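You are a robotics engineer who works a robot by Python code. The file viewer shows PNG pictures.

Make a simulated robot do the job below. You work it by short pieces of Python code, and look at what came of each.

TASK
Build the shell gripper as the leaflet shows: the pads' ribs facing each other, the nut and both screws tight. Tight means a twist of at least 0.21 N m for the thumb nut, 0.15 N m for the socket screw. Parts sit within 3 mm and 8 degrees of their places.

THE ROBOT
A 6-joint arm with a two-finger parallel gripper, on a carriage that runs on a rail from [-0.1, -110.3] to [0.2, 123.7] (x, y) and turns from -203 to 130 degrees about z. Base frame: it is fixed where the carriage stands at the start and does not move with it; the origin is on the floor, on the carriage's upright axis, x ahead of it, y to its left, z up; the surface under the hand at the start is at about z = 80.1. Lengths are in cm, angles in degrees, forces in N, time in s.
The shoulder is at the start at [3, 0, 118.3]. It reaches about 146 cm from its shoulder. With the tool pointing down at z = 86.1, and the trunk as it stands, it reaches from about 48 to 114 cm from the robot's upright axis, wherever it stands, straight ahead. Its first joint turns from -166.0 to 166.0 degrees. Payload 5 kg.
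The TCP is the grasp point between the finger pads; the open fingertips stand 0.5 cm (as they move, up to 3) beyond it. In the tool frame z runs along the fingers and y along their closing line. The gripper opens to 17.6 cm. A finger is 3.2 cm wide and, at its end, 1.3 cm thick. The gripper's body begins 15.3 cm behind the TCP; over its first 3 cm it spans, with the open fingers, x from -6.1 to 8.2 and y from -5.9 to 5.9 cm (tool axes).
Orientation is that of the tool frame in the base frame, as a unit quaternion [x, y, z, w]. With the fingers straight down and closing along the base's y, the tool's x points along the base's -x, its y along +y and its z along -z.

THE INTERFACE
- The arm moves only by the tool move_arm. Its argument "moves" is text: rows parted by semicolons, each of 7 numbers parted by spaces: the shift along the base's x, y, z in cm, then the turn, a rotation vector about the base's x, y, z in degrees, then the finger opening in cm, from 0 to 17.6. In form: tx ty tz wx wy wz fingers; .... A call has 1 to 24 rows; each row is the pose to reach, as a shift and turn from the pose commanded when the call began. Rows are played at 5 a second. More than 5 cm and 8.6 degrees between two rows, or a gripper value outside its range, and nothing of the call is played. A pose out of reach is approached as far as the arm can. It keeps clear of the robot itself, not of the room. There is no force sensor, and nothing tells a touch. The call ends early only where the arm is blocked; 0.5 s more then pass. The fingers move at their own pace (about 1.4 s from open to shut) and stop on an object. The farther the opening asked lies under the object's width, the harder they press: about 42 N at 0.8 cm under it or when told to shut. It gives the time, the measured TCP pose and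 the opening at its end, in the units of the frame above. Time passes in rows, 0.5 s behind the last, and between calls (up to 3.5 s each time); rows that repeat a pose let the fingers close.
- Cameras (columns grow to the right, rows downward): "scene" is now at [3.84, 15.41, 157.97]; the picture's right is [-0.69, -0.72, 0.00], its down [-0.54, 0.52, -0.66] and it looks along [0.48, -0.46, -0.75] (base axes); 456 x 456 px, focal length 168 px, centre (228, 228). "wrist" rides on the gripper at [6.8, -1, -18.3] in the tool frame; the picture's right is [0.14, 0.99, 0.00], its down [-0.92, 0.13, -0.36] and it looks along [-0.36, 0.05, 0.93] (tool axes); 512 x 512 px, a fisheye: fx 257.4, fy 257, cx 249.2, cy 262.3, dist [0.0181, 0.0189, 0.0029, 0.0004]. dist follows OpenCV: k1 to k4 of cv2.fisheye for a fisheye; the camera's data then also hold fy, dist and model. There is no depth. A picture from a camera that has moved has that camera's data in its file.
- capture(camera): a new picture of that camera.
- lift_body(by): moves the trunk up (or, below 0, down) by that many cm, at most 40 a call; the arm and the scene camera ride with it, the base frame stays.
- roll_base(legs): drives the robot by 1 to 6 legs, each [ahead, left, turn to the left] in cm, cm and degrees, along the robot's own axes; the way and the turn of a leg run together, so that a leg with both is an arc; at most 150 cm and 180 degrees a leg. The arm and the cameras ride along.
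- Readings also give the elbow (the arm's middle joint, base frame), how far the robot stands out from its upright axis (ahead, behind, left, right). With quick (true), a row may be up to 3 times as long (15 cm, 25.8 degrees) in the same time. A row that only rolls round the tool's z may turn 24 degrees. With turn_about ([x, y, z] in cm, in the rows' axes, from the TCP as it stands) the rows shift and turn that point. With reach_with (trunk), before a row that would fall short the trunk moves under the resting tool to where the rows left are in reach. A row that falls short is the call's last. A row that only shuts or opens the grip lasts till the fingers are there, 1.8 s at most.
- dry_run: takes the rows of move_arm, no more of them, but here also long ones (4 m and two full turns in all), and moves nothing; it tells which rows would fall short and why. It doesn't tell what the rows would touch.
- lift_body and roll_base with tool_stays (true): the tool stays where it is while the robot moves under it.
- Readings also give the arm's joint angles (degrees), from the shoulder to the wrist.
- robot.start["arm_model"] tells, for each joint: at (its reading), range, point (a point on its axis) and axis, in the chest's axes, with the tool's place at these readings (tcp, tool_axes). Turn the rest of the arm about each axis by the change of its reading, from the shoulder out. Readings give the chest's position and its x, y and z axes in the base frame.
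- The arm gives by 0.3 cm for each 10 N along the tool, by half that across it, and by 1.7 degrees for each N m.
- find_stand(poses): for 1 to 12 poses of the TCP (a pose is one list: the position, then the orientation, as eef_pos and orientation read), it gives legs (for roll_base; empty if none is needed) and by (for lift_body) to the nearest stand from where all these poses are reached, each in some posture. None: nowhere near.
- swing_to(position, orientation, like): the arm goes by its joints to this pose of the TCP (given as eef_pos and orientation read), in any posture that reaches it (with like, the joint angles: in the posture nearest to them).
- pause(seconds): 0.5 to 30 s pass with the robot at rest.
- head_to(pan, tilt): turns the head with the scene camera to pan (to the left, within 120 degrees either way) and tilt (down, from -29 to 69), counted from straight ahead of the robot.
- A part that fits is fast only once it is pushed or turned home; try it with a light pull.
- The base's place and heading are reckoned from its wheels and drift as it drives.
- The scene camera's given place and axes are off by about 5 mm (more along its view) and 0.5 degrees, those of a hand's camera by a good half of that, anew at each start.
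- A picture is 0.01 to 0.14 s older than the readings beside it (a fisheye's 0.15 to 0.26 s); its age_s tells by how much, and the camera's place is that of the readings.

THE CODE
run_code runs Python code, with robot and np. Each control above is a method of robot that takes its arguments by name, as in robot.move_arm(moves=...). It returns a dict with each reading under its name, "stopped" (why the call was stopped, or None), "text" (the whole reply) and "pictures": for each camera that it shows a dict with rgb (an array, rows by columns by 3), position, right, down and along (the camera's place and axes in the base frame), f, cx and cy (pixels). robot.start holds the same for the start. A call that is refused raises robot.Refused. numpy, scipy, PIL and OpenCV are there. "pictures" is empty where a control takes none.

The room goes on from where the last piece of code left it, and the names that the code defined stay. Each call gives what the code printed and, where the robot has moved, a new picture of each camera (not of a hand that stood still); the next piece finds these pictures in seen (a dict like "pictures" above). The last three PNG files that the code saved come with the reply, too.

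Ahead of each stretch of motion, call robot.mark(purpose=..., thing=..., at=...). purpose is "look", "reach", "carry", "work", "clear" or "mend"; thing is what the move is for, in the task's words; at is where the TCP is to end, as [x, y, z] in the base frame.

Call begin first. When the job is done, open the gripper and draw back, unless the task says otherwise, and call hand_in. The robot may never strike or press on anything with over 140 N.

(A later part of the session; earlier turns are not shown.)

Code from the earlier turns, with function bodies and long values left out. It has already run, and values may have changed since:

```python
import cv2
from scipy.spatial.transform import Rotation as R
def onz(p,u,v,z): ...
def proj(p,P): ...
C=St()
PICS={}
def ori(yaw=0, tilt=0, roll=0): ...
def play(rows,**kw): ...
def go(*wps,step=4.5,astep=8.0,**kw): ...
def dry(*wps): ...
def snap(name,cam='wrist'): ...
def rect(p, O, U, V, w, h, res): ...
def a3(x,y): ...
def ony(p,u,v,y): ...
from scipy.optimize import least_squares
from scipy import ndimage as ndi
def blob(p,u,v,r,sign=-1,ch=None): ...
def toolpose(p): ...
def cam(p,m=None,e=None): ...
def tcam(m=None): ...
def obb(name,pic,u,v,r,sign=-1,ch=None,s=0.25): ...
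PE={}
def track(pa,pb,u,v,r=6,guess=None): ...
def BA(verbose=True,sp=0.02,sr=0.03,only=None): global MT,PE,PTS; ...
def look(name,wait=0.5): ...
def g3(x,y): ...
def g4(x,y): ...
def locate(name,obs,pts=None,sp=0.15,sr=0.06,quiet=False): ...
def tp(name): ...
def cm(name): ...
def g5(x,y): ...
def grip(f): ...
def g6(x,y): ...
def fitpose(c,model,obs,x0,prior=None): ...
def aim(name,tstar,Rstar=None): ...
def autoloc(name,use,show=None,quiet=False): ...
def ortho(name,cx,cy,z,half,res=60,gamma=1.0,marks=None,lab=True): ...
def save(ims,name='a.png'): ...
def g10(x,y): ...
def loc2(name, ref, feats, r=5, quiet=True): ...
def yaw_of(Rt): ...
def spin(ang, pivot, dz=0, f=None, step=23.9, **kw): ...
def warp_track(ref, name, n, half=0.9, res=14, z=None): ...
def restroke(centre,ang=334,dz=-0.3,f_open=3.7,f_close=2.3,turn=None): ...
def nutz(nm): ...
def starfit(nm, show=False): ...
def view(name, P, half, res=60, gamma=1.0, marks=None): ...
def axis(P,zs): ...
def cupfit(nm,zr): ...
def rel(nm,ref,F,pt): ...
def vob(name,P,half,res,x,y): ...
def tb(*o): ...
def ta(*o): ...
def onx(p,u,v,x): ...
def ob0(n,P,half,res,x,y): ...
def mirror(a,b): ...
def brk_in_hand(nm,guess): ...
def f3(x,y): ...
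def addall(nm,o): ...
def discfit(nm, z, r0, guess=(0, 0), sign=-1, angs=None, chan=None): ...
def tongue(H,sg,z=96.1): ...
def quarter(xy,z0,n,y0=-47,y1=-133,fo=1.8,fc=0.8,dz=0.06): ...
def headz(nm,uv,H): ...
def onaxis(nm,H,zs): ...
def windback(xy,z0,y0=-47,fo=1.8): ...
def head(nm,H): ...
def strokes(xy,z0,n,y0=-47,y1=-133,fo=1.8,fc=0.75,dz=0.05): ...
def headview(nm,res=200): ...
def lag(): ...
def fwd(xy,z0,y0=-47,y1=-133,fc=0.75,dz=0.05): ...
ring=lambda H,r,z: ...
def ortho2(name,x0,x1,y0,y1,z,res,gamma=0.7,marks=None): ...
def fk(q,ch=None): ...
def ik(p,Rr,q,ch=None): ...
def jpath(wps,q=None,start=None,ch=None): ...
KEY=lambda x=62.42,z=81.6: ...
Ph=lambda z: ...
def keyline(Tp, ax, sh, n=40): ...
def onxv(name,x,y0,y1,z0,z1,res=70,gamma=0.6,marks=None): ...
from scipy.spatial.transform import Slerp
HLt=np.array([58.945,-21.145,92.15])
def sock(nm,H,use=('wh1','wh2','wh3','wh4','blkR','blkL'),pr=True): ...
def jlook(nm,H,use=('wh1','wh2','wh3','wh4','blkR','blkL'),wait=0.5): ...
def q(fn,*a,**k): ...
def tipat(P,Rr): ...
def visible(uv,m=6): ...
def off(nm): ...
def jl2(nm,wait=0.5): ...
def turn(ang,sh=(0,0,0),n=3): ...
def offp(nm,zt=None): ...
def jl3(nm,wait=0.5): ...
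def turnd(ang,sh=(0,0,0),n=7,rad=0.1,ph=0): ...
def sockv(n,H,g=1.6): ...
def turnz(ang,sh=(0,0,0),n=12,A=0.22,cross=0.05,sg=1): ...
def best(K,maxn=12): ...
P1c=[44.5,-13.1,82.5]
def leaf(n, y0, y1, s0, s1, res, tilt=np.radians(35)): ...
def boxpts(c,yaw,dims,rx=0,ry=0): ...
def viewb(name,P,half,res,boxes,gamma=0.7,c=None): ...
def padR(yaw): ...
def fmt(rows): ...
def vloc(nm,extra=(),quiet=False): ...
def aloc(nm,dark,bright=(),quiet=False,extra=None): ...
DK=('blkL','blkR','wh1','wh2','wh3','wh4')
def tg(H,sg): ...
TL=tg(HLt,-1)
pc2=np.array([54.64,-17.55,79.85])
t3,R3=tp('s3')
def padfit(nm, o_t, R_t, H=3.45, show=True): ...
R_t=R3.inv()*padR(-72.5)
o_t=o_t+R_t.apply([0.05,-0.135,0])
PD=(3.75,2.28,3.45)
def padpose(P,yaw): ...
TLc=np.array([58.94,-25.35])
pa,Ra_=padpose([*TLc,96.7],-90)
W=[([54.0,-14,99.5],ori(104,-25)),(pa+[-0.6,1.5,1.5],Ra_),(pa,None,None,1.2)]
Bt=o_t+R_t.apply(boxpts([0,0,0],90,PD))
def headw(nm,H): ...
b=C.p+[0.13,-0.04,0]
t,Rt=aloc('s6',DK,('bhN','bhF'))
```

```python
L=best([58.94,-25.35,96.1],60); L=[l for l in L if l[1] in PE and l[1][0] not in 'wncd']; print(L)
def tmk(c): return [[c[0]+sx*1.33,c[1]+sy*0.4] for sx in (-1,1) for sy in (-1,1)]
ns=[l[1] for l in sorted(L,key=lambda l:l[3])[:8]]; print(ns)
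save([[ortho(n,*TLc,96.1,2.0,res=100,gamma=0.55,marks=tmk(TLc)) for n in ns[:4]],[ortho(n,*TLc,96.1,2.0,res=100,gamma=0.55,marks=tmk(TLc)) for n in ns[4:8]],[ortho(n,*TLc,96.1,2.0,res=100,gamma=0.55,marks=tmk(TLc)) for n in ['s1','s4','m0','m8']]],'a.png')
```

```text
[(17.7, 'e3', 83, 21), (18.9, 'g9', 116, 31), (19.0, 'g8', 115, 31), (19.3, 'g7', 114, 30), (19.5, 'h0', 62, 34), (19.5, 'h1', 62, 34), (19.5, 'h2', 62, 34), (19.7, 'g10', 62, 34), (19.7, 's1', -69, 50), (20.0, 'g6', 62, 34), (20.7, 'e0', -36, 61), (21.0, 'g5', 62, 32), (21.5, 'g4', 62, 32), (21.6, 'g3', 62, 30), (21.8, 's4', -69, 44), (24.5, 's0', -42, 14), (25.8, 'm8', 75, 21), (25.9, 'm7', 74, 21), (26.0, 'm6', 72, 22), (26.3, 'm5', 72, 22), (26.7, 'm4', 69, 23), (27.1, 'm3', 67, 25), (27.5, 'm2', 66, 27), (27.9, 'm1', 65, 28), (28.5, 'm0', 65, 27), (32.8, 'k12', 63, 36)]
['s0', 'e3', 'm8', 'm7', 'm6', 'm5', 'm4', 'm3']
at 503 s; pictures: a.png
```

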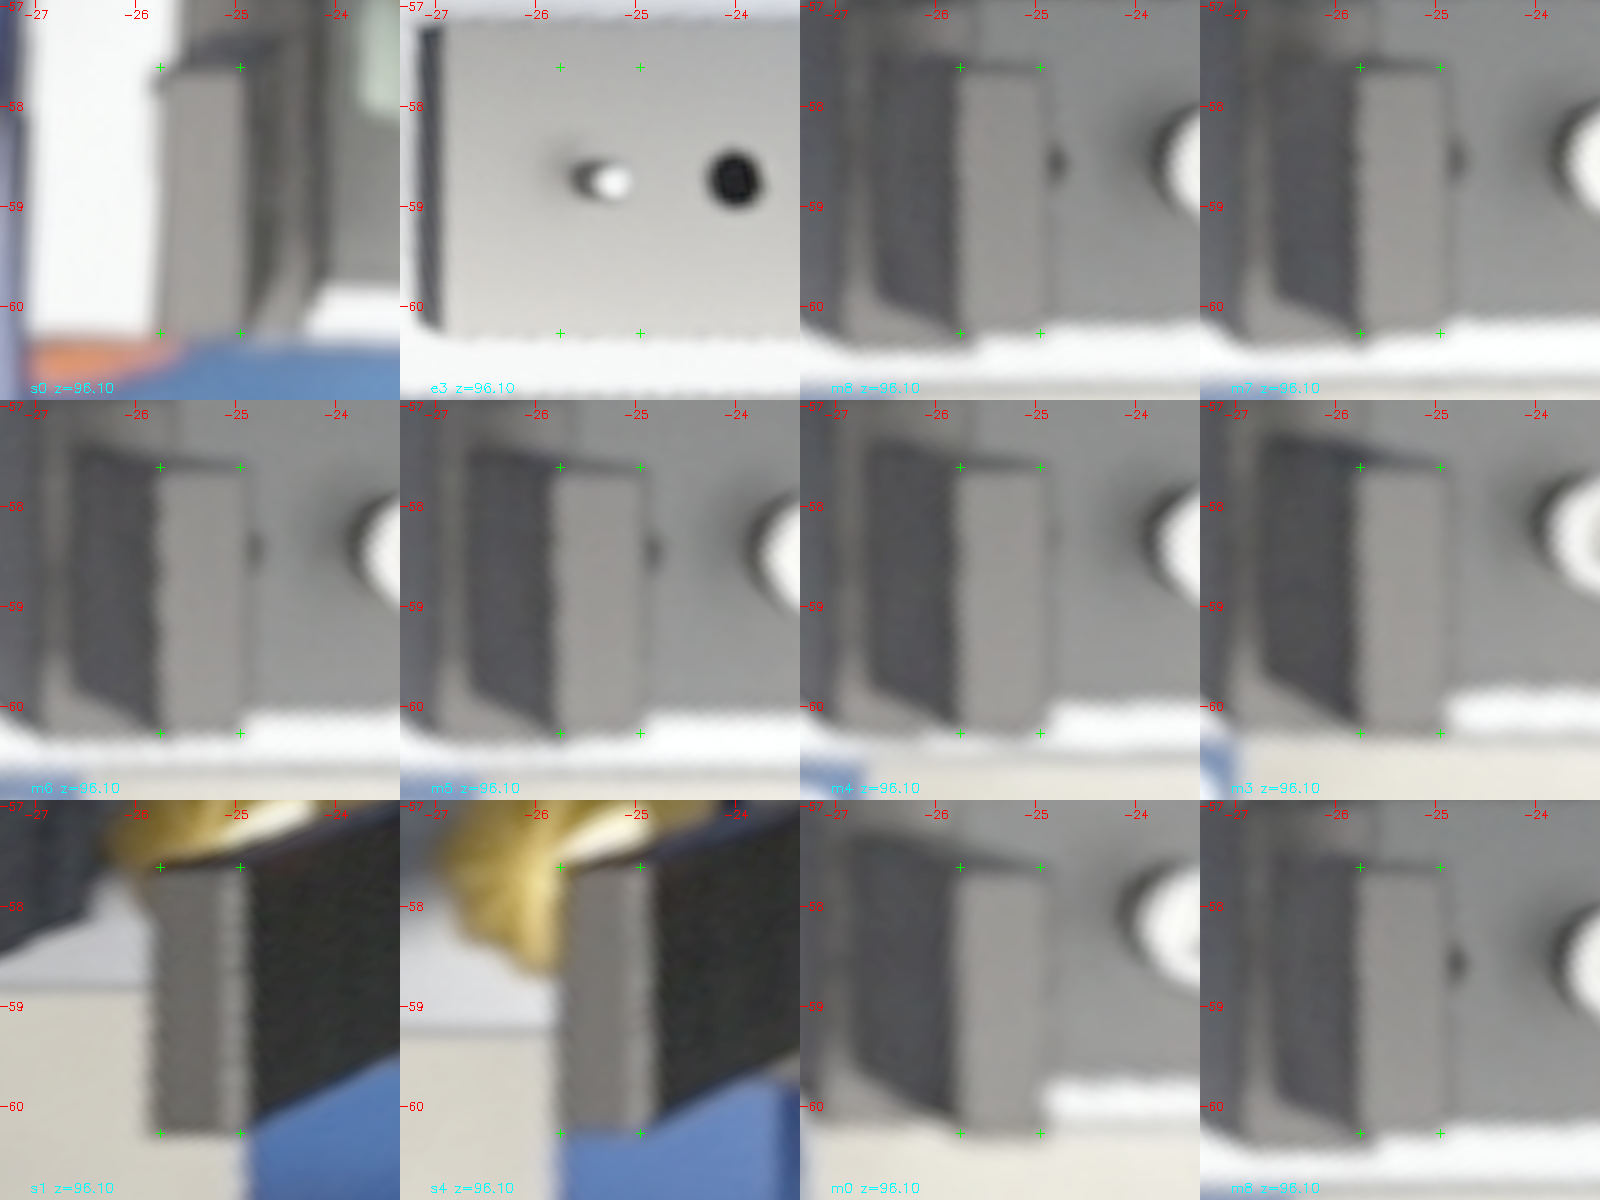

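```python
R_t=R_t*R.from_euler('z',0.9,degrees=True); o_t=o_t+R_t.apply([-0.01,0,0])
TLc=np.array([58.96,-25.32])
def plook(nm,T,dark=DK,bright=('bhN','bhF')):
    r=robot.pause(seconds=0.5); C.last=r; snap(nm); t,Rt=aloc(nm,dark,bright,quiet=True); P=t+Rt.apply(o_t)
    print(nm,'pad-target',P[:2]-T,'z %.2f'%P[2],'ypr',(Rt*R_t).as_euler('ZYX',degrees=True),'true-cmd',t-C.p,'rot',np.degrees((Rt*C.R.inv()).as_rotvec()),'gap',r['finger_gap'])
    return P,t,Rt
pa,Ra_=padpose([TLc[0]+0.13,TLc[1]-0.05,96.35],-90)
q(go,(pa,Ra_,None,0.5))
P,t,Rt=plook('s7',TLc); print(headw('s7',HLt)[[0,2]])
save([padfit(n,o_t,R_t) for n in ['s6','s7']],'a.png')
```

```text
s7 pad-target [-0.021  0.045] z 96.24 ypr [-89.891  -0.054  -0.109] true-cmd [-0.148  0.099 -0.115] rot [-0.054  0.109  0.109] gap 3.8
[[ 58.988 -21.113]
 [ 58.933 -21.168]]
{'front': [1.145, 1.145], 'back': [-1.145, -1.155], 'backbot': [-1.385, -1.355], 'left': [1.875, 1.865], 'right': [-1.905, -1.845]}
{'front': [1.145, 1.145], 'back': [-1.145, -1.155], 'backbot': [-1.365, -1.345], 'left': [1.865, 1.875], 'right': [-1.905, -1.855]}
at 505 s; pictures: scene, wrist, a.png
```

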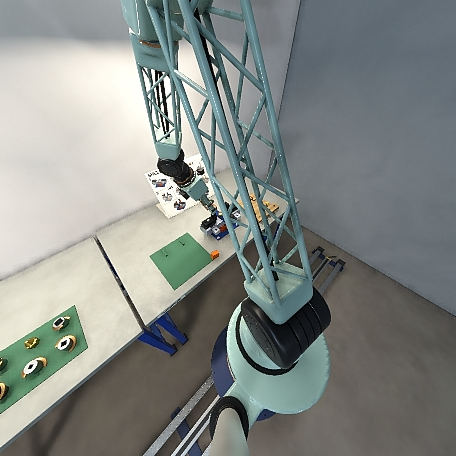

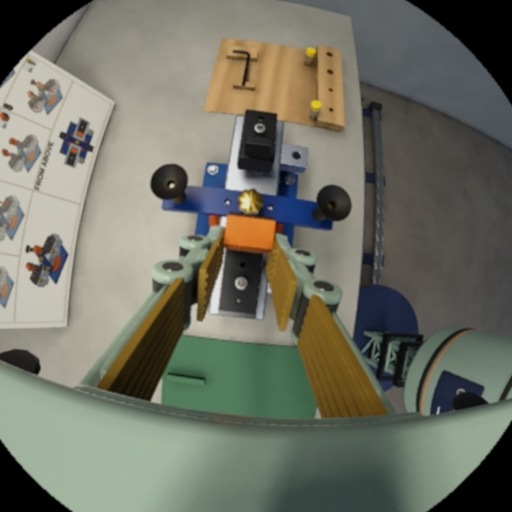

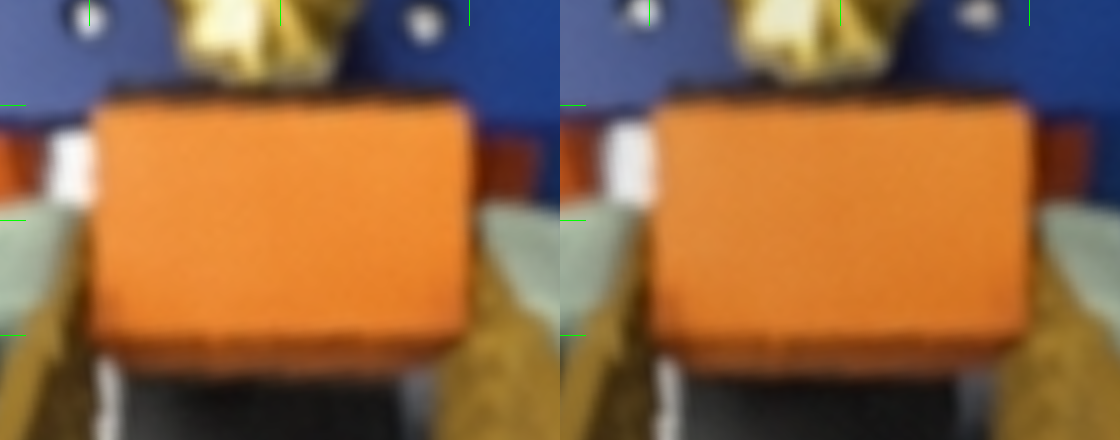

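```python
def wiggle(dz,sh=(0,0),A=0.2,cx=0.08,n=12,axis=1):
    b=C.p+[sh[0],sh[1],0]; rows=[(b+[0,0,dz],C.R,C.f)]
    for i in range(1,n+1):
        d=np.zeros(3); d[2]=dz
        if i<n: d[axis]=A*np.sin(np.pi/2*i); d[1-axis]=cx*(2*(i-1)/(n-2)-1)
        rows.append((b+d,C.R,C.f))
    q(play,rows)
wiggle(-0.45,(0.02,-0.04))
P,t,Rt=plook('s8',TLc)
save([padfit(n,o_t,R_t) for n in ['s7','s8']],'a.png')
```

```text
s8 pad-target [-0.038 -0.114] z 95.87 ypr [-89.916  -0.233   0.223] true-cmd [-0.206 -0.009 -0.038] rot [-0.233 -0.223  0.085] gap 3.8
{'front': [1.145, 1.145], 'back': [-1.145, -1.155], 'backbot': [-1.365, -1.345], 'left': [1.865, 1.875], 'right': [-1.905, -1.855]}
{'front': [1.145, 1.145], 'back': [-1.145, -1.155], 'backbot': [-1.375, -1.345], 'left': [1.875, 1.865], 'right': [-1.915, -1.845]}
at 508 s; pictures: scene, wrist, a.png
```

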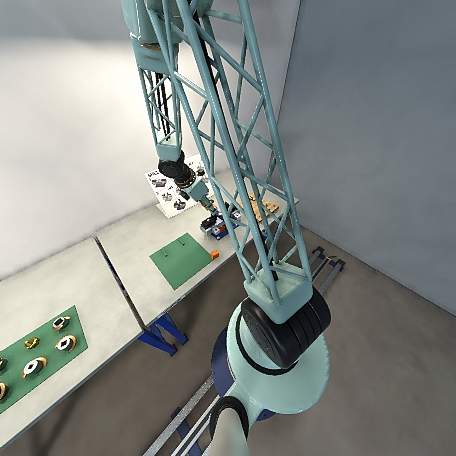

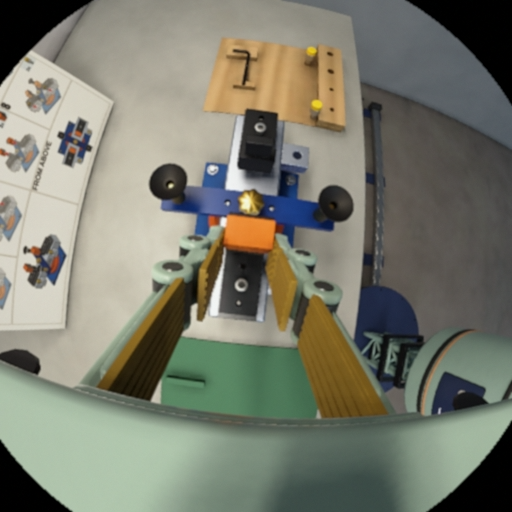

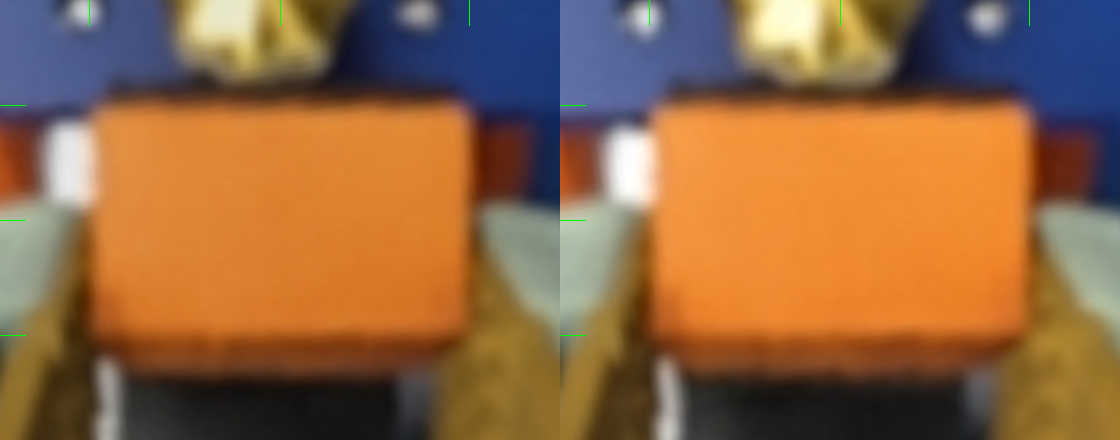

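```python
q(go,(C.p+[0,0,-2.6],None,None,0.55))
P,t,Rt=plook('s9',TLc)
save([padfit(n,o_t,R_t) for n in ['s8','s9']],'a.png')
```

```text
s9 pad-target [ 0.022 -0.133] z 93.41 ypr [-89.944  -0.063  -0.083] true-cmd [-0.125 -0.039  0.105] rot [-0.063  0.083  0.056] gap 3.8
{'front': [1.145, 1.145], 'back': [-1.145, -1.155], 'backbot': [-1.375, -1.345], 'left': [1.875, 1.865], 'right': [-1.915, -1.845]}
{'front': [1.145, 1.145], 'back': [-1.155, -1.155], 'backbot': [-1.355, -1.335], 'left': [1.855, 1.865], 'right': [-1.885, -1.845]}
at 510 s; pictures: scene, wrist, a.png
```

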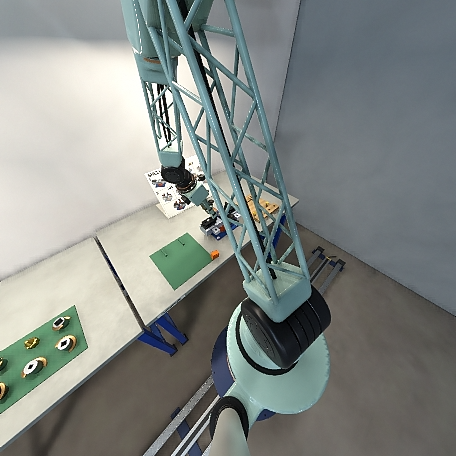

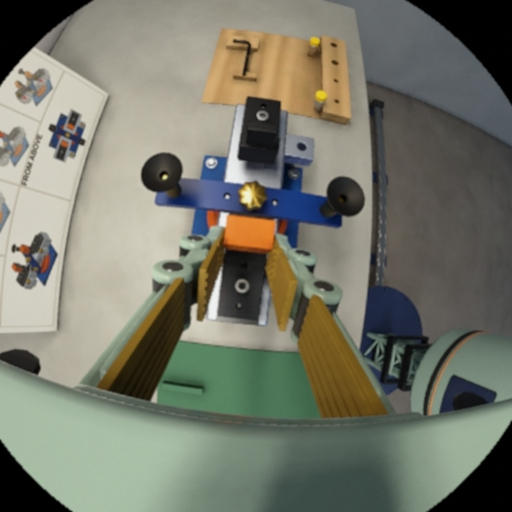

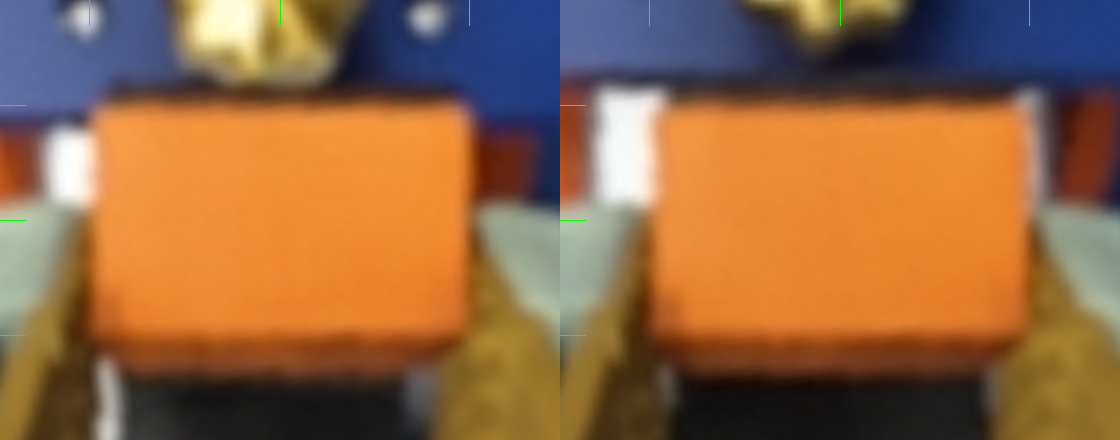

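```python
q(go,(C.p+[0,0,-0.55],None,None,0.3)); P,t,Rt=plook('s10',TLc)
q(go,(C.p+[0,0,-0.5],None,None,0.25)); P,t,Rt=plook('s11',TLc)
save([padfit(n,o_t,R_t) for n in ['s10','s11']],'a.png')
```

```text
s10 pad-target [ 0.043 -0.178] z 93.31 ypr [-89.933  -0.587   0.159] true-cmd [-0.12  -0.05   0.539] rot [-0.587 -0.16   0.068] gap 3.8
s11 pad-target [ 0.051 -0.183] z 93.33 ypr [-89.943  -1.113   0.079] true-cmd [-0.106 -0.02   1.041] rot [-1.113 -0.079  0.058] gap 3.8
{'front': [1.145, 1.155], 'back': [-1.145, -1.155], 'backbot': [-1.355, -1.335], 'left': [1.855, 1.855], 'right': [-1.875, -1.855]}
{'front': [1.165, 1.175], 'back': [-1.115, -1.105], 'backbot': [-1.325, -1.315], 'left': [1.865, 1.855], 'right': [-1.885, -1.855]}
at 512 s; pictures: scene, wrist, a.png
```

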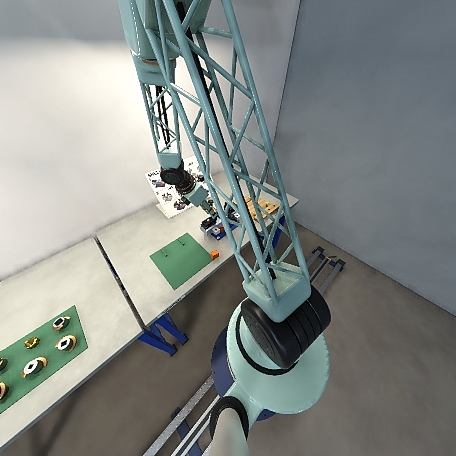

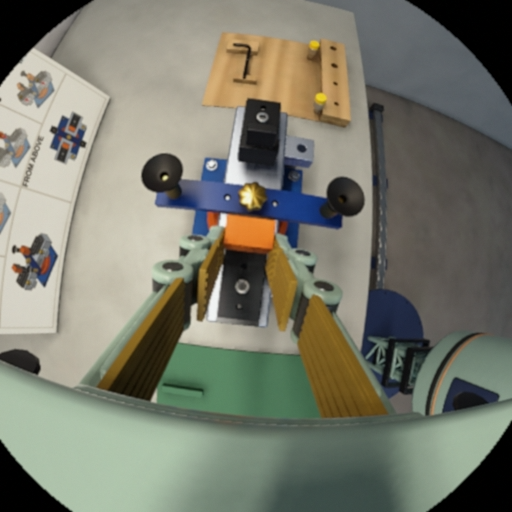

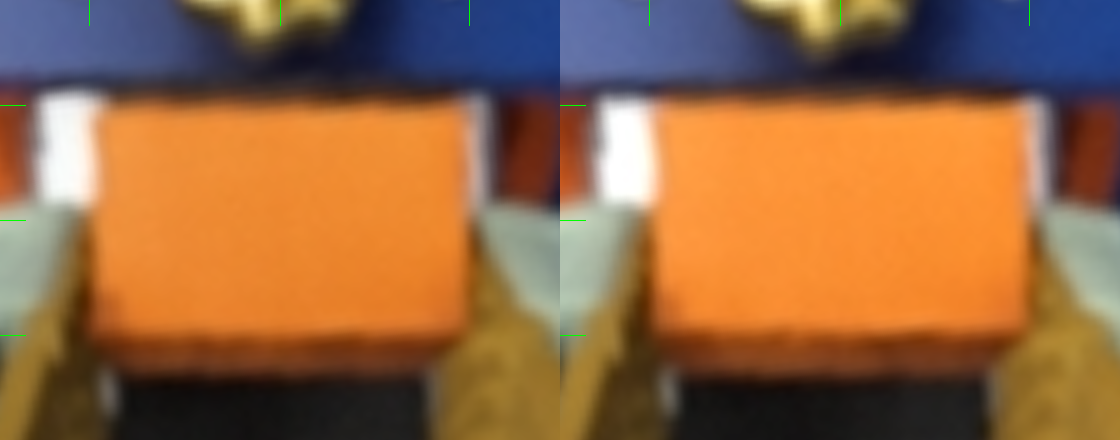

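```python
q(go,(C.p+[0,0,1.22],None,None,0.45)); P,t,Rt=plook('s12',TLc)
```

```text
s12 pad-target [ 0.034 -0.134] z 93.44 ypr [-89.919  -0.188   0.021] true-cmd [-0.121 -0.032 -0.041] rot [-0.188 -0.021  0.081] gap 3.8
at 513 s; pictures: scene, wrist
```

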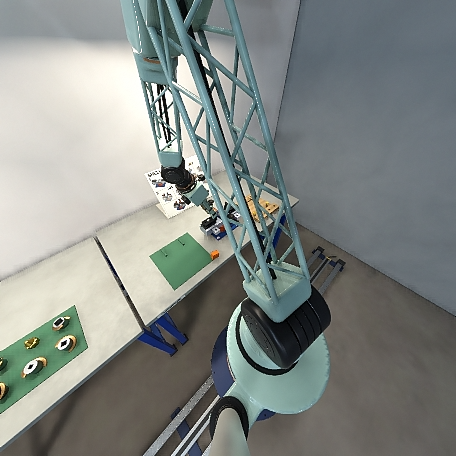

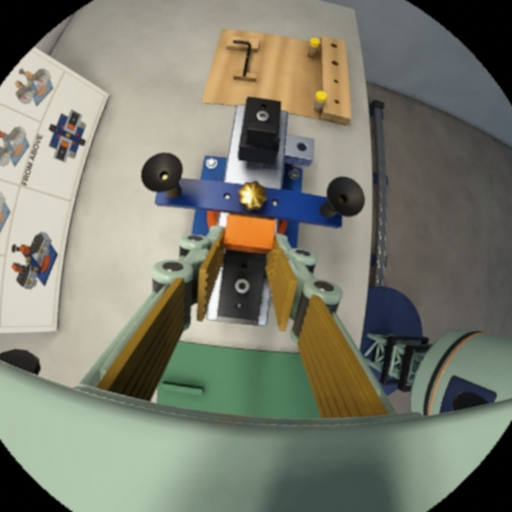

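```python
def onyv(name,y,x0,x1,z0,z1,res=100,gamma=0.45):
    c=cm(name); im=rect(c,[x0,y,z1],[1,0,0],[0,0,-1],x1-x0,z1-z0,res); im=(255*(im/255.)**gamma).astype(np.uint8).copy()
    for k in np.arange(np.ceil(x0),x1,1):
        u=int((k-x0)*res); cv2.line(im,(u,0),(u,7),(255,0,0),1); cv2.putText(im,'%d'%k,(u-8,18),0,0.38,(255,0,0),1)
    for k in np.arange(np.ceil(z0*2)/2,z1,0.5):
        v=int((z1-k)*res); cv2.line(im,(0,v),(7,v),(255,0,0),1); cv2.putText(im,'%.1f'%k,(8,v+4),0,0.38,(255,0,0),1)
    cv2.putText(im,'%s y=%.2f'%(name,y),(60,im.shape[0]-8),0,0.45,(0,255,255),1)
    return im
save([[onyv(n,-24.87,56.5,61.5,91,97) for n in ['s1','s4']]+[onyv('r6',-35.8,56.5,61.5,91,97)],[onyv(n,-25.8,56.5,61.5,91,97) for n in ['m0','k12']]+[onyv('s4',-34.9,56.5,61.5,91,97)]],'a.png')
save([[ortho(n,*TLc,93.25,2.5,res=80,gamma=0.5) for n in ['s0','s1','s4']],[ortho(n,*TLc,93.25,2.5,res=80,gamma=0.5) for n in ['m8','m0','k12']]],'b.png')
```

```text
at 513 s; pictures: a.png, b.png
```

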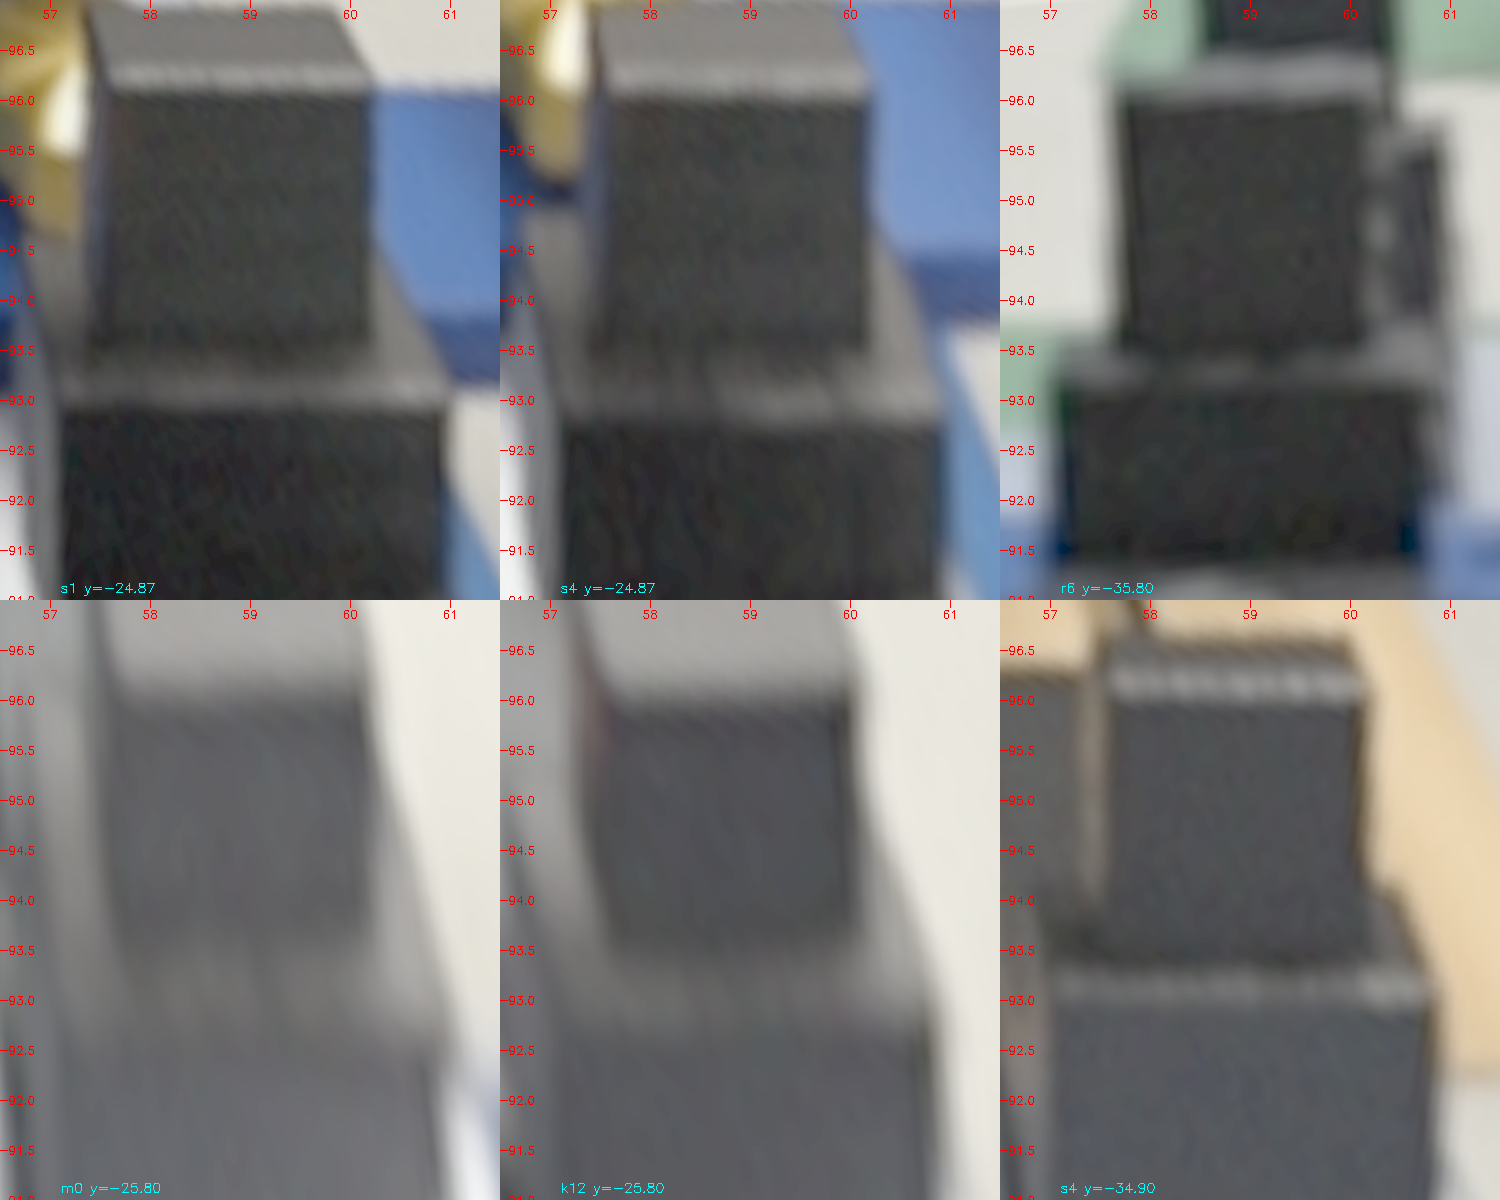

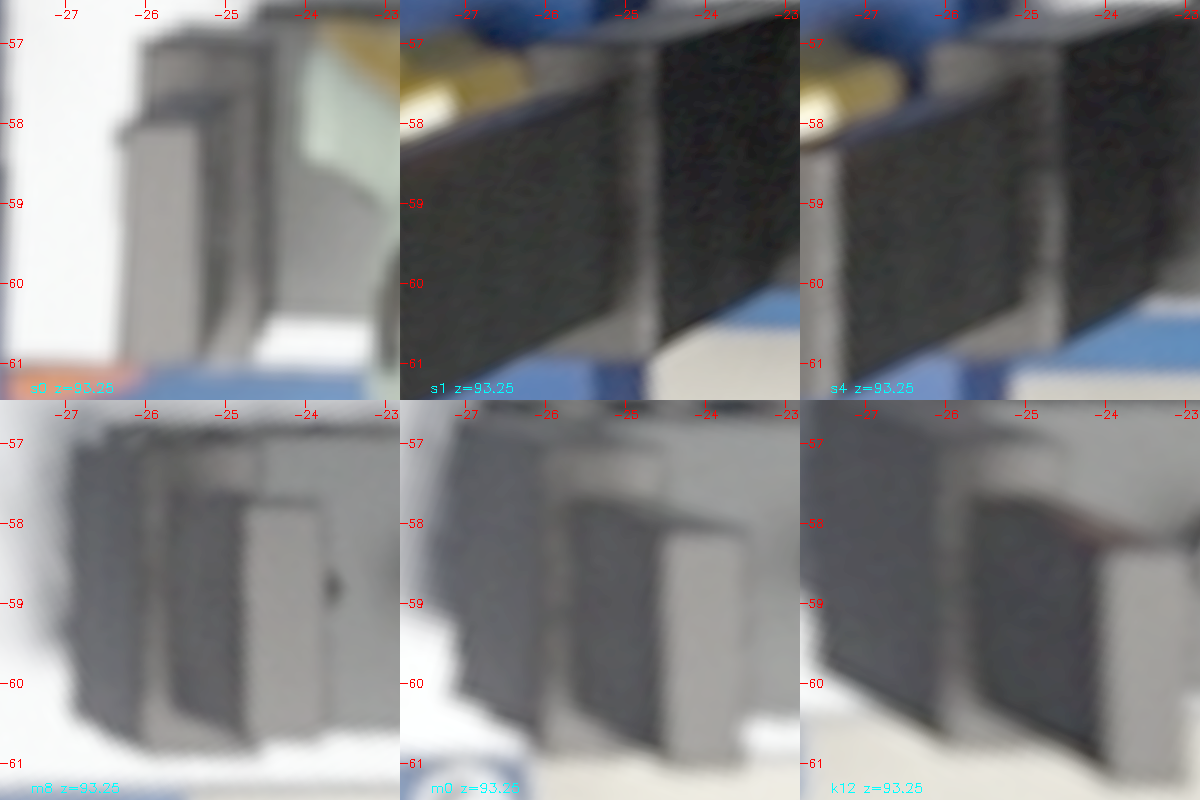

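```python
q(go,(C.p+[0,0,0.22],)); P,t,Rt=plook('s13',TLc); print(C.last['eef_pos'],C.p)
```

```text
s13 pad-target [-0.005 -0.149] z 93.52 ypr [-89.836  -0.224  -0.06 ] true-cmd [-0.157 -0.045 -0.179] rot [-0.224  0.06   0.164] gap 3.8
[59.13, -23.27, 97.28] [ 59.127 -23.193  97.442]
at 515 s; pictures: scene, wrist
```

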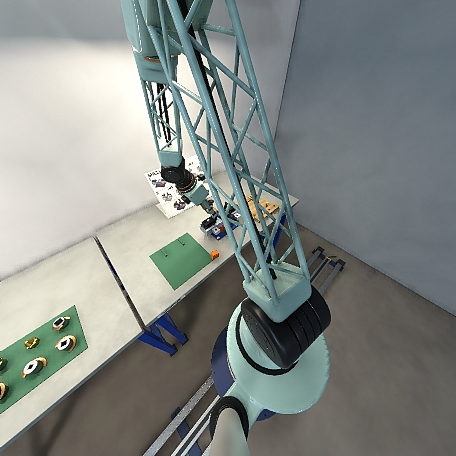

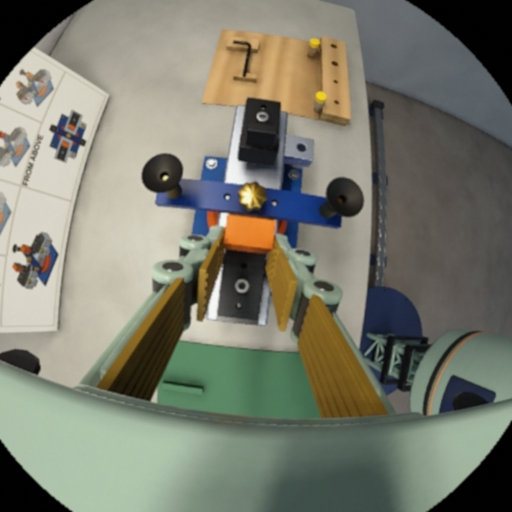

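```python
b=C.p.copy()
q(go,(b+[0,0,-1.15],None,None,0.4),(b+[0,0,-1.15],),(b+[0,0,-0.5],None,None,0.35)); P,t,Rt=plook('s14',TLc)
zl=C.R.apply([0,0,1]); robot.mark(purpose='clear',thing='pad',at=(C.p-4.5*zl).tolist())
go((None,None,4.3),(None,None,4.9),(C.p-4.5*zl,None,5.0,2.3))
look('s15'); t,Rt=aloc('s15',DK,('bhN','bhF'))
BL=boxpts([58.97,-25.45,93.38],0,PD)
save([viewb('s15',[*TLc,95.5],4,100,[BL],0.6)],'a.png')
```

```text
s14 pad-target [ 0.053 -0.159] z 93.39 ypr [-90.025  -0.535   0.1  ] true-cmd [-0.102 -0.034  0.18 ] rot [-0.535 -0.1   -0.024] gap 3.8
t 518.1 pos [59.18, -21.23, 101.03] err [0.008 0.068 0.006] rot err [-0.02  -0.107  0.133] gap 4.94 J [7.3, 28.7, 0.0, 129.4, -55.0, 30.8, -46.3] stopped None
s15 tool [ 59.135 -21.323 100.933] -cmd [-0.037 -0.025 -0.091] read-tool [0.005 0.123 0.147] rot [-0.084 -0.053  0.018] gap 4.94 J [7.3, 28.7, 0.0, 129.3, -54.7, 31.0, -46.7]
s15 e [-0.026  0.017  0.034 -0.     0.003 -0.014] tool [ 59.109 -21.306 100.967] res {'blkR': [-0.0, 0.1], 'wh1': [-0.0, -0.1], 'wh2': [-0.0, 0.1], 'wh3': [0.1, 0.0], 'wh4': [0.1, 0.1], 'bhN': [0.2, -0.1], 'bhF': [-0.3, -0.2]}
at 519 s; pictures: scene, wrist, a.png
```

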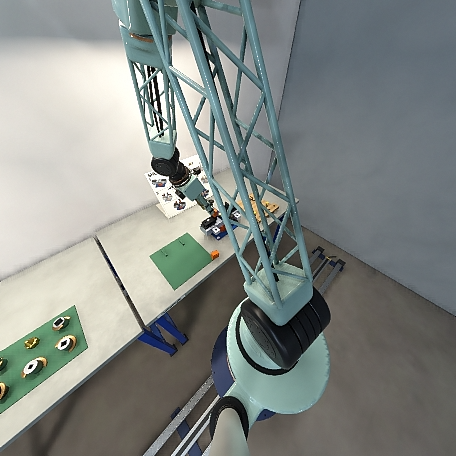

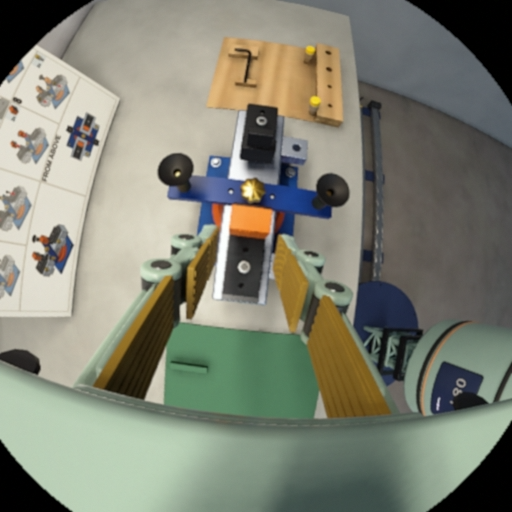

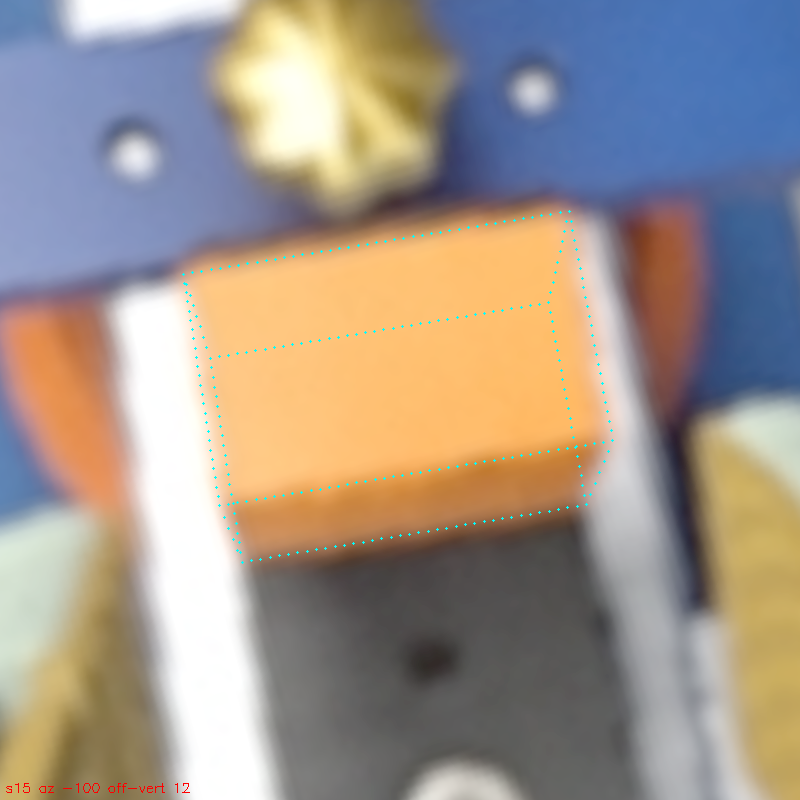

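```python
L=[l for l in best(P1c,80)]; print(L[:60])
for n in ['q17','q33','q22','q1']:
    aloc(n,DK,quiet=True) if n in('q1',) else None
B1=boxpts([44.47,-13.1,79.85],80.5,PD); MAT=boxpts([56.4,0.65,79.85],0,(26,25,0.27))
save([[viewb(n,P1c,3.5,57,[B1,MAT],0.7) for n in r] for r in [['e0','j0','j3','w9'],['w11','f4','d5','m0']]],'a.png')
```

```text
[(18.4, 'e1', 85, 6), (18.4, 'e2', 85, 6), (23.7, 'e0', 81, 4), (31.5, 'j0', 159, 18), (31.5, 'j1', 160, 18), (31.8, 'i5', 160, 18), (32.0, 'f4', 169, 26), (32.3, 'f3', 170, 26), (32.7, 'w9', 113, 35), (32.9, 'i4', 161, 17), (33.2, 'f2', 170, 25), (33.3, 'j3', 175, 26), (33.5, 'j5', 175, 26), (33.5, 'w_now', 175, 26), (33.6, 'w8', 113, 34), (33.9, 'i3', 159, 17), (34.1, 'd5', 116, 20), (34.2, 'd4', 116, 20), (34.3, 'j4', 175, 25), (34.4, 'w11', 77, 57), (35.1, 'w7', 113, 32), (35.2, 'j2', 172, 32), (35.4, 'd3', 116, 19), (35.4, 'i6', 172, 32), (36.0, 'd2', 117, 19), (36.8, 'w6', 114, 32), (36.9, 'w10', 78, 52), (37.0, 'w4', 149, 50), (38.0, 'e3', 126, 37), (38.4, 'n5', 145, 41), (38.9, 'n6', 144, 42), (39.4, 'g5', 112, 37), (39.6, 'q3', 157, 16), (39.6, 'w3', 147, 42), (39.7, 'q1', 147, 16), (39.7, 'q2', 152, 16), (39.7, 'q4', 161, 16), (39.9, 'g4', 112, 37), (40.0, 'q5', 164, 17), (40.1, 'g3', 113, 36), (40.3, 'q0', 148, 15), (40.5, 'q19', 169, 19), (40.5, 'q6', 168, 18), (40.5, 'q7', 169, 19), (40.6, 'q18', 167, 18), (40.6, 'q20', 170, 20), (40.6, 'q22', 171, 22), (40.8, 'q21', 171, 21), (40.8, 'q23', 172, 22), (40.8, 'q24', 171, 23), (40.8, 'q25', 171, 23), (40.8, 'q8', 171, 20), (40.9, 'g9', 132, 43), (41.0, 'g8', 132, 43), (41.0, 'q26', 171, 24), (41.0, 'q9', 172, 21), (41.2, 'g7', 131, 43), (41.2, 'q27', 171, 24), (41.4, 'q10', 171, 22), (41.4, 'q28', 170, 24)]
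at 519 s; pictures: a.png
```

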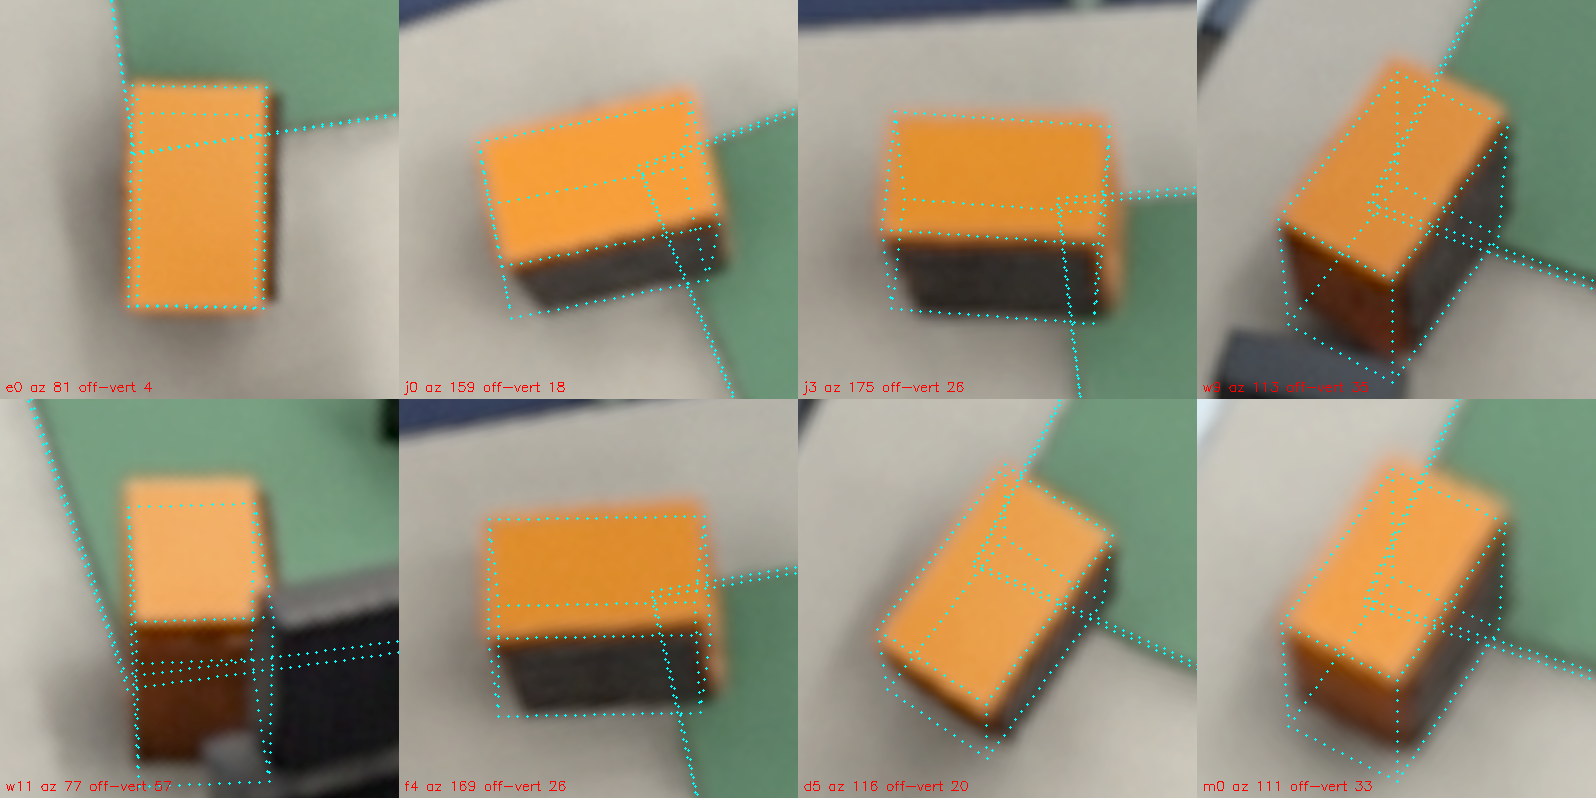

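```python
from scipy.spatial import ConvexHull
def padmodel(x):
    Rb=R.from_euler('ZYX',x[3:6],degrees=True)   # frame: x ribs' side, y along, z up
    o=[[sx*1.14,sy*1.875,z] for z in (0,x[6]) for sx,sy in ((-1,-1),(1,-1),(1,1),(-1,1))]
    r=[[1.35,sy*1.73,z] for sy in (-1,1) for z in (0.25,x[6]-0.25)]
    return x[:3]+Rb.apply(o+r),Rb
def silfit(names,x0,skip={}):
    x=np.array(x0,float)
    for it,w in enumerate([4,3,2,2]):
        obs=[]
        for n in names:
            c=cm(n); P,_=padmodel(x); uv=proj(c,P); h=ConvexHull(uv).vertices; im=PICS[n]['rgb'].astype(float); cen=uv.mean(0)
            for i,j in zip(h,np.roll(h,-1)):
                Ln=np.linalg.norm(uv[j]-uv[i])
                if Ln<6: continue
                nr=np.array([uv[j][1]-uv[i][1],uv[i][0]-uv[j][0]])/Ln
                for s in np.linspace(0.2,0.8,max(2,int(Ln/4))):
                    p=proj(c,P[i]+(P[j]-P[i])*s); ss=np.arange(-w-1,w+1.01,0.1); pts=p+ss[:,None]*nr
                    v=np.array([ndi.map_coordinates(im[...,k],[pts[:,1],pts[:,0]],order=1) for k in range(3)])
                    g=np.linalg.norm(ndi.gaussian_filter1d(v,6,axis=1,order=1),axis=0); k=10+np.argmax(g[10:-10])
                    if g[k]>1.2: obs.append((c,i,j,s,pts[k],nr))
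        def f(x):
            P,_=padmodel(x); return np.r_[[(proj(c,P[i]+(P[j]-P[i])*s)-p)@nr for c,i,j,s,p,nr in obs],(x[6]-3.45)*20]
        s=least_squares(f,x,loss='cauchy',f_scale=0.5); x=s.x
    print(np.round(x,2),'n',len(obs),'med res',np.median(abs(s.fun))); return x
NS1=['e0','j0','j1','i5','j3','w9','w11','f4','f3','d5','m0','g5','w10','w4']; NS1=[n for n in NS1 if n in PE]; print(NS1)
x1=silfit(NS1,[44.53,-12.75,80.05,-9.5,0,6,3.45])
B1=padmodel(x1)[0][:8]; print(B1)
save([[viewb(n,P1c,3.5,57,[B1],0.7) for n in r] for r in [['e0','j0','j3','w9'],['w11','f4','d5','m0']]],'a.png')
```

```text
['e0', 'j0', 'j1', 'i5', 'w9', 'w11', 'f4', 'f3', 'm0', 'g5', 'w10', 'w4']
[ 44.48 -12.74  80.19  -9.39   0.65   6.47   3.47] n 311 med res 0.21247399181379295
[[ 43.05  -14.387  79.988]
 [ 45.299 -14.759  79.962]
 [ 45.912 -11.083  80.384]
 [ 43.663 -10.711  80.41 ]
 [ 43.024 -14.779  83.433]
 [ 45.274 -15.151  83.407]
 [ 45.887 -11.475  83.829]
 [ 43.637 -11.103  83.855]]
at 519 s; pictures: a.png
```

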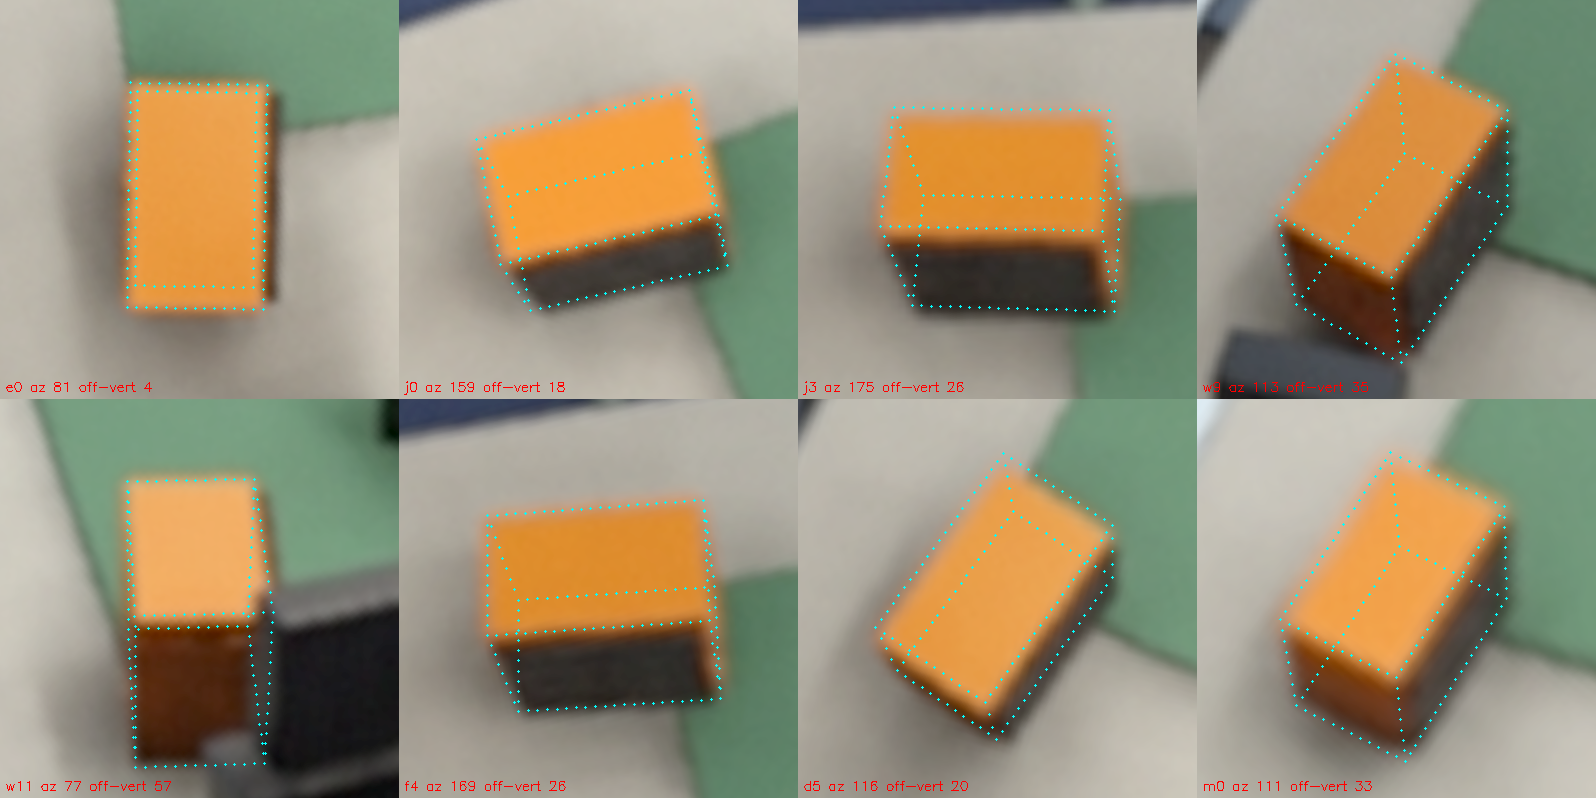

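```python
Rb1=padmodel(x1)[1]; Rg1=Rb1*ori(0,-15); G1=x1[:3]+Rb1.apply([0.76,0,4.15]); z1=Rg1.apply([0,0,1]); print(G1,z1)
sl=Slerp([0,1],R.concatenate([C.R,Rg1]))
W=[([55,-17,101],sl(0.3),5.0),([48.5,-14.3,96],sl(0.8),5.0),(G1-4.5*z1,Rg1,5.0)]
Rr1=ori(90,-15); GR=np.array([58.93,-35.25,93.4])+padR(90).apply([0.76,0,4.15])
W2=[(G1,),(G1-5*z1,),([48.5,-17,99],ori(5,-15)),([54,-24,104],ori(50,-15)),(GR+[0,0,4.5],Rr1),(GR,)]
jpath(W+W2); dry(*(W+W2))
```

```text
[ 45.2   -13.328  84.301] [-0.248  0.151 -0.957]
[  7  29 127 -32  38 -38] travel [ 1  0  2 22  7  9] minJ5 31  
[ 15  32 130  -6  35 -20] travel [ 8  3  3 26  4 17] minJ5 35  
[ 20  39 133   8  25 -19] travel [ 5  7  4 14 10  3] minJ5 25  
[ 20  43 135  10  19 -21] travel [0 4 2 2 6 2] minJ5 19  
[ 20  38 133   7  25 -19] travel [0 5 2 3 6 3] minJ5 19  
[ 17  29 130  -9  36 -13] travel [ 4  9  3 17 10  6] minJ5 25  
[ 17  26 125 -23  38 -48] travel [ 1  3  5 14  3 34] minJ5 36  
[ 25  29 123 -32  26 -86] travel [ 8  3  2  9 12 38] minJ5 26  
[ 25  32 124 -39  22 -79] travel [0 4 1 6 4 7] minJ5 22  
every row is in reach
at 519 s; pictures: scene, wrist
```

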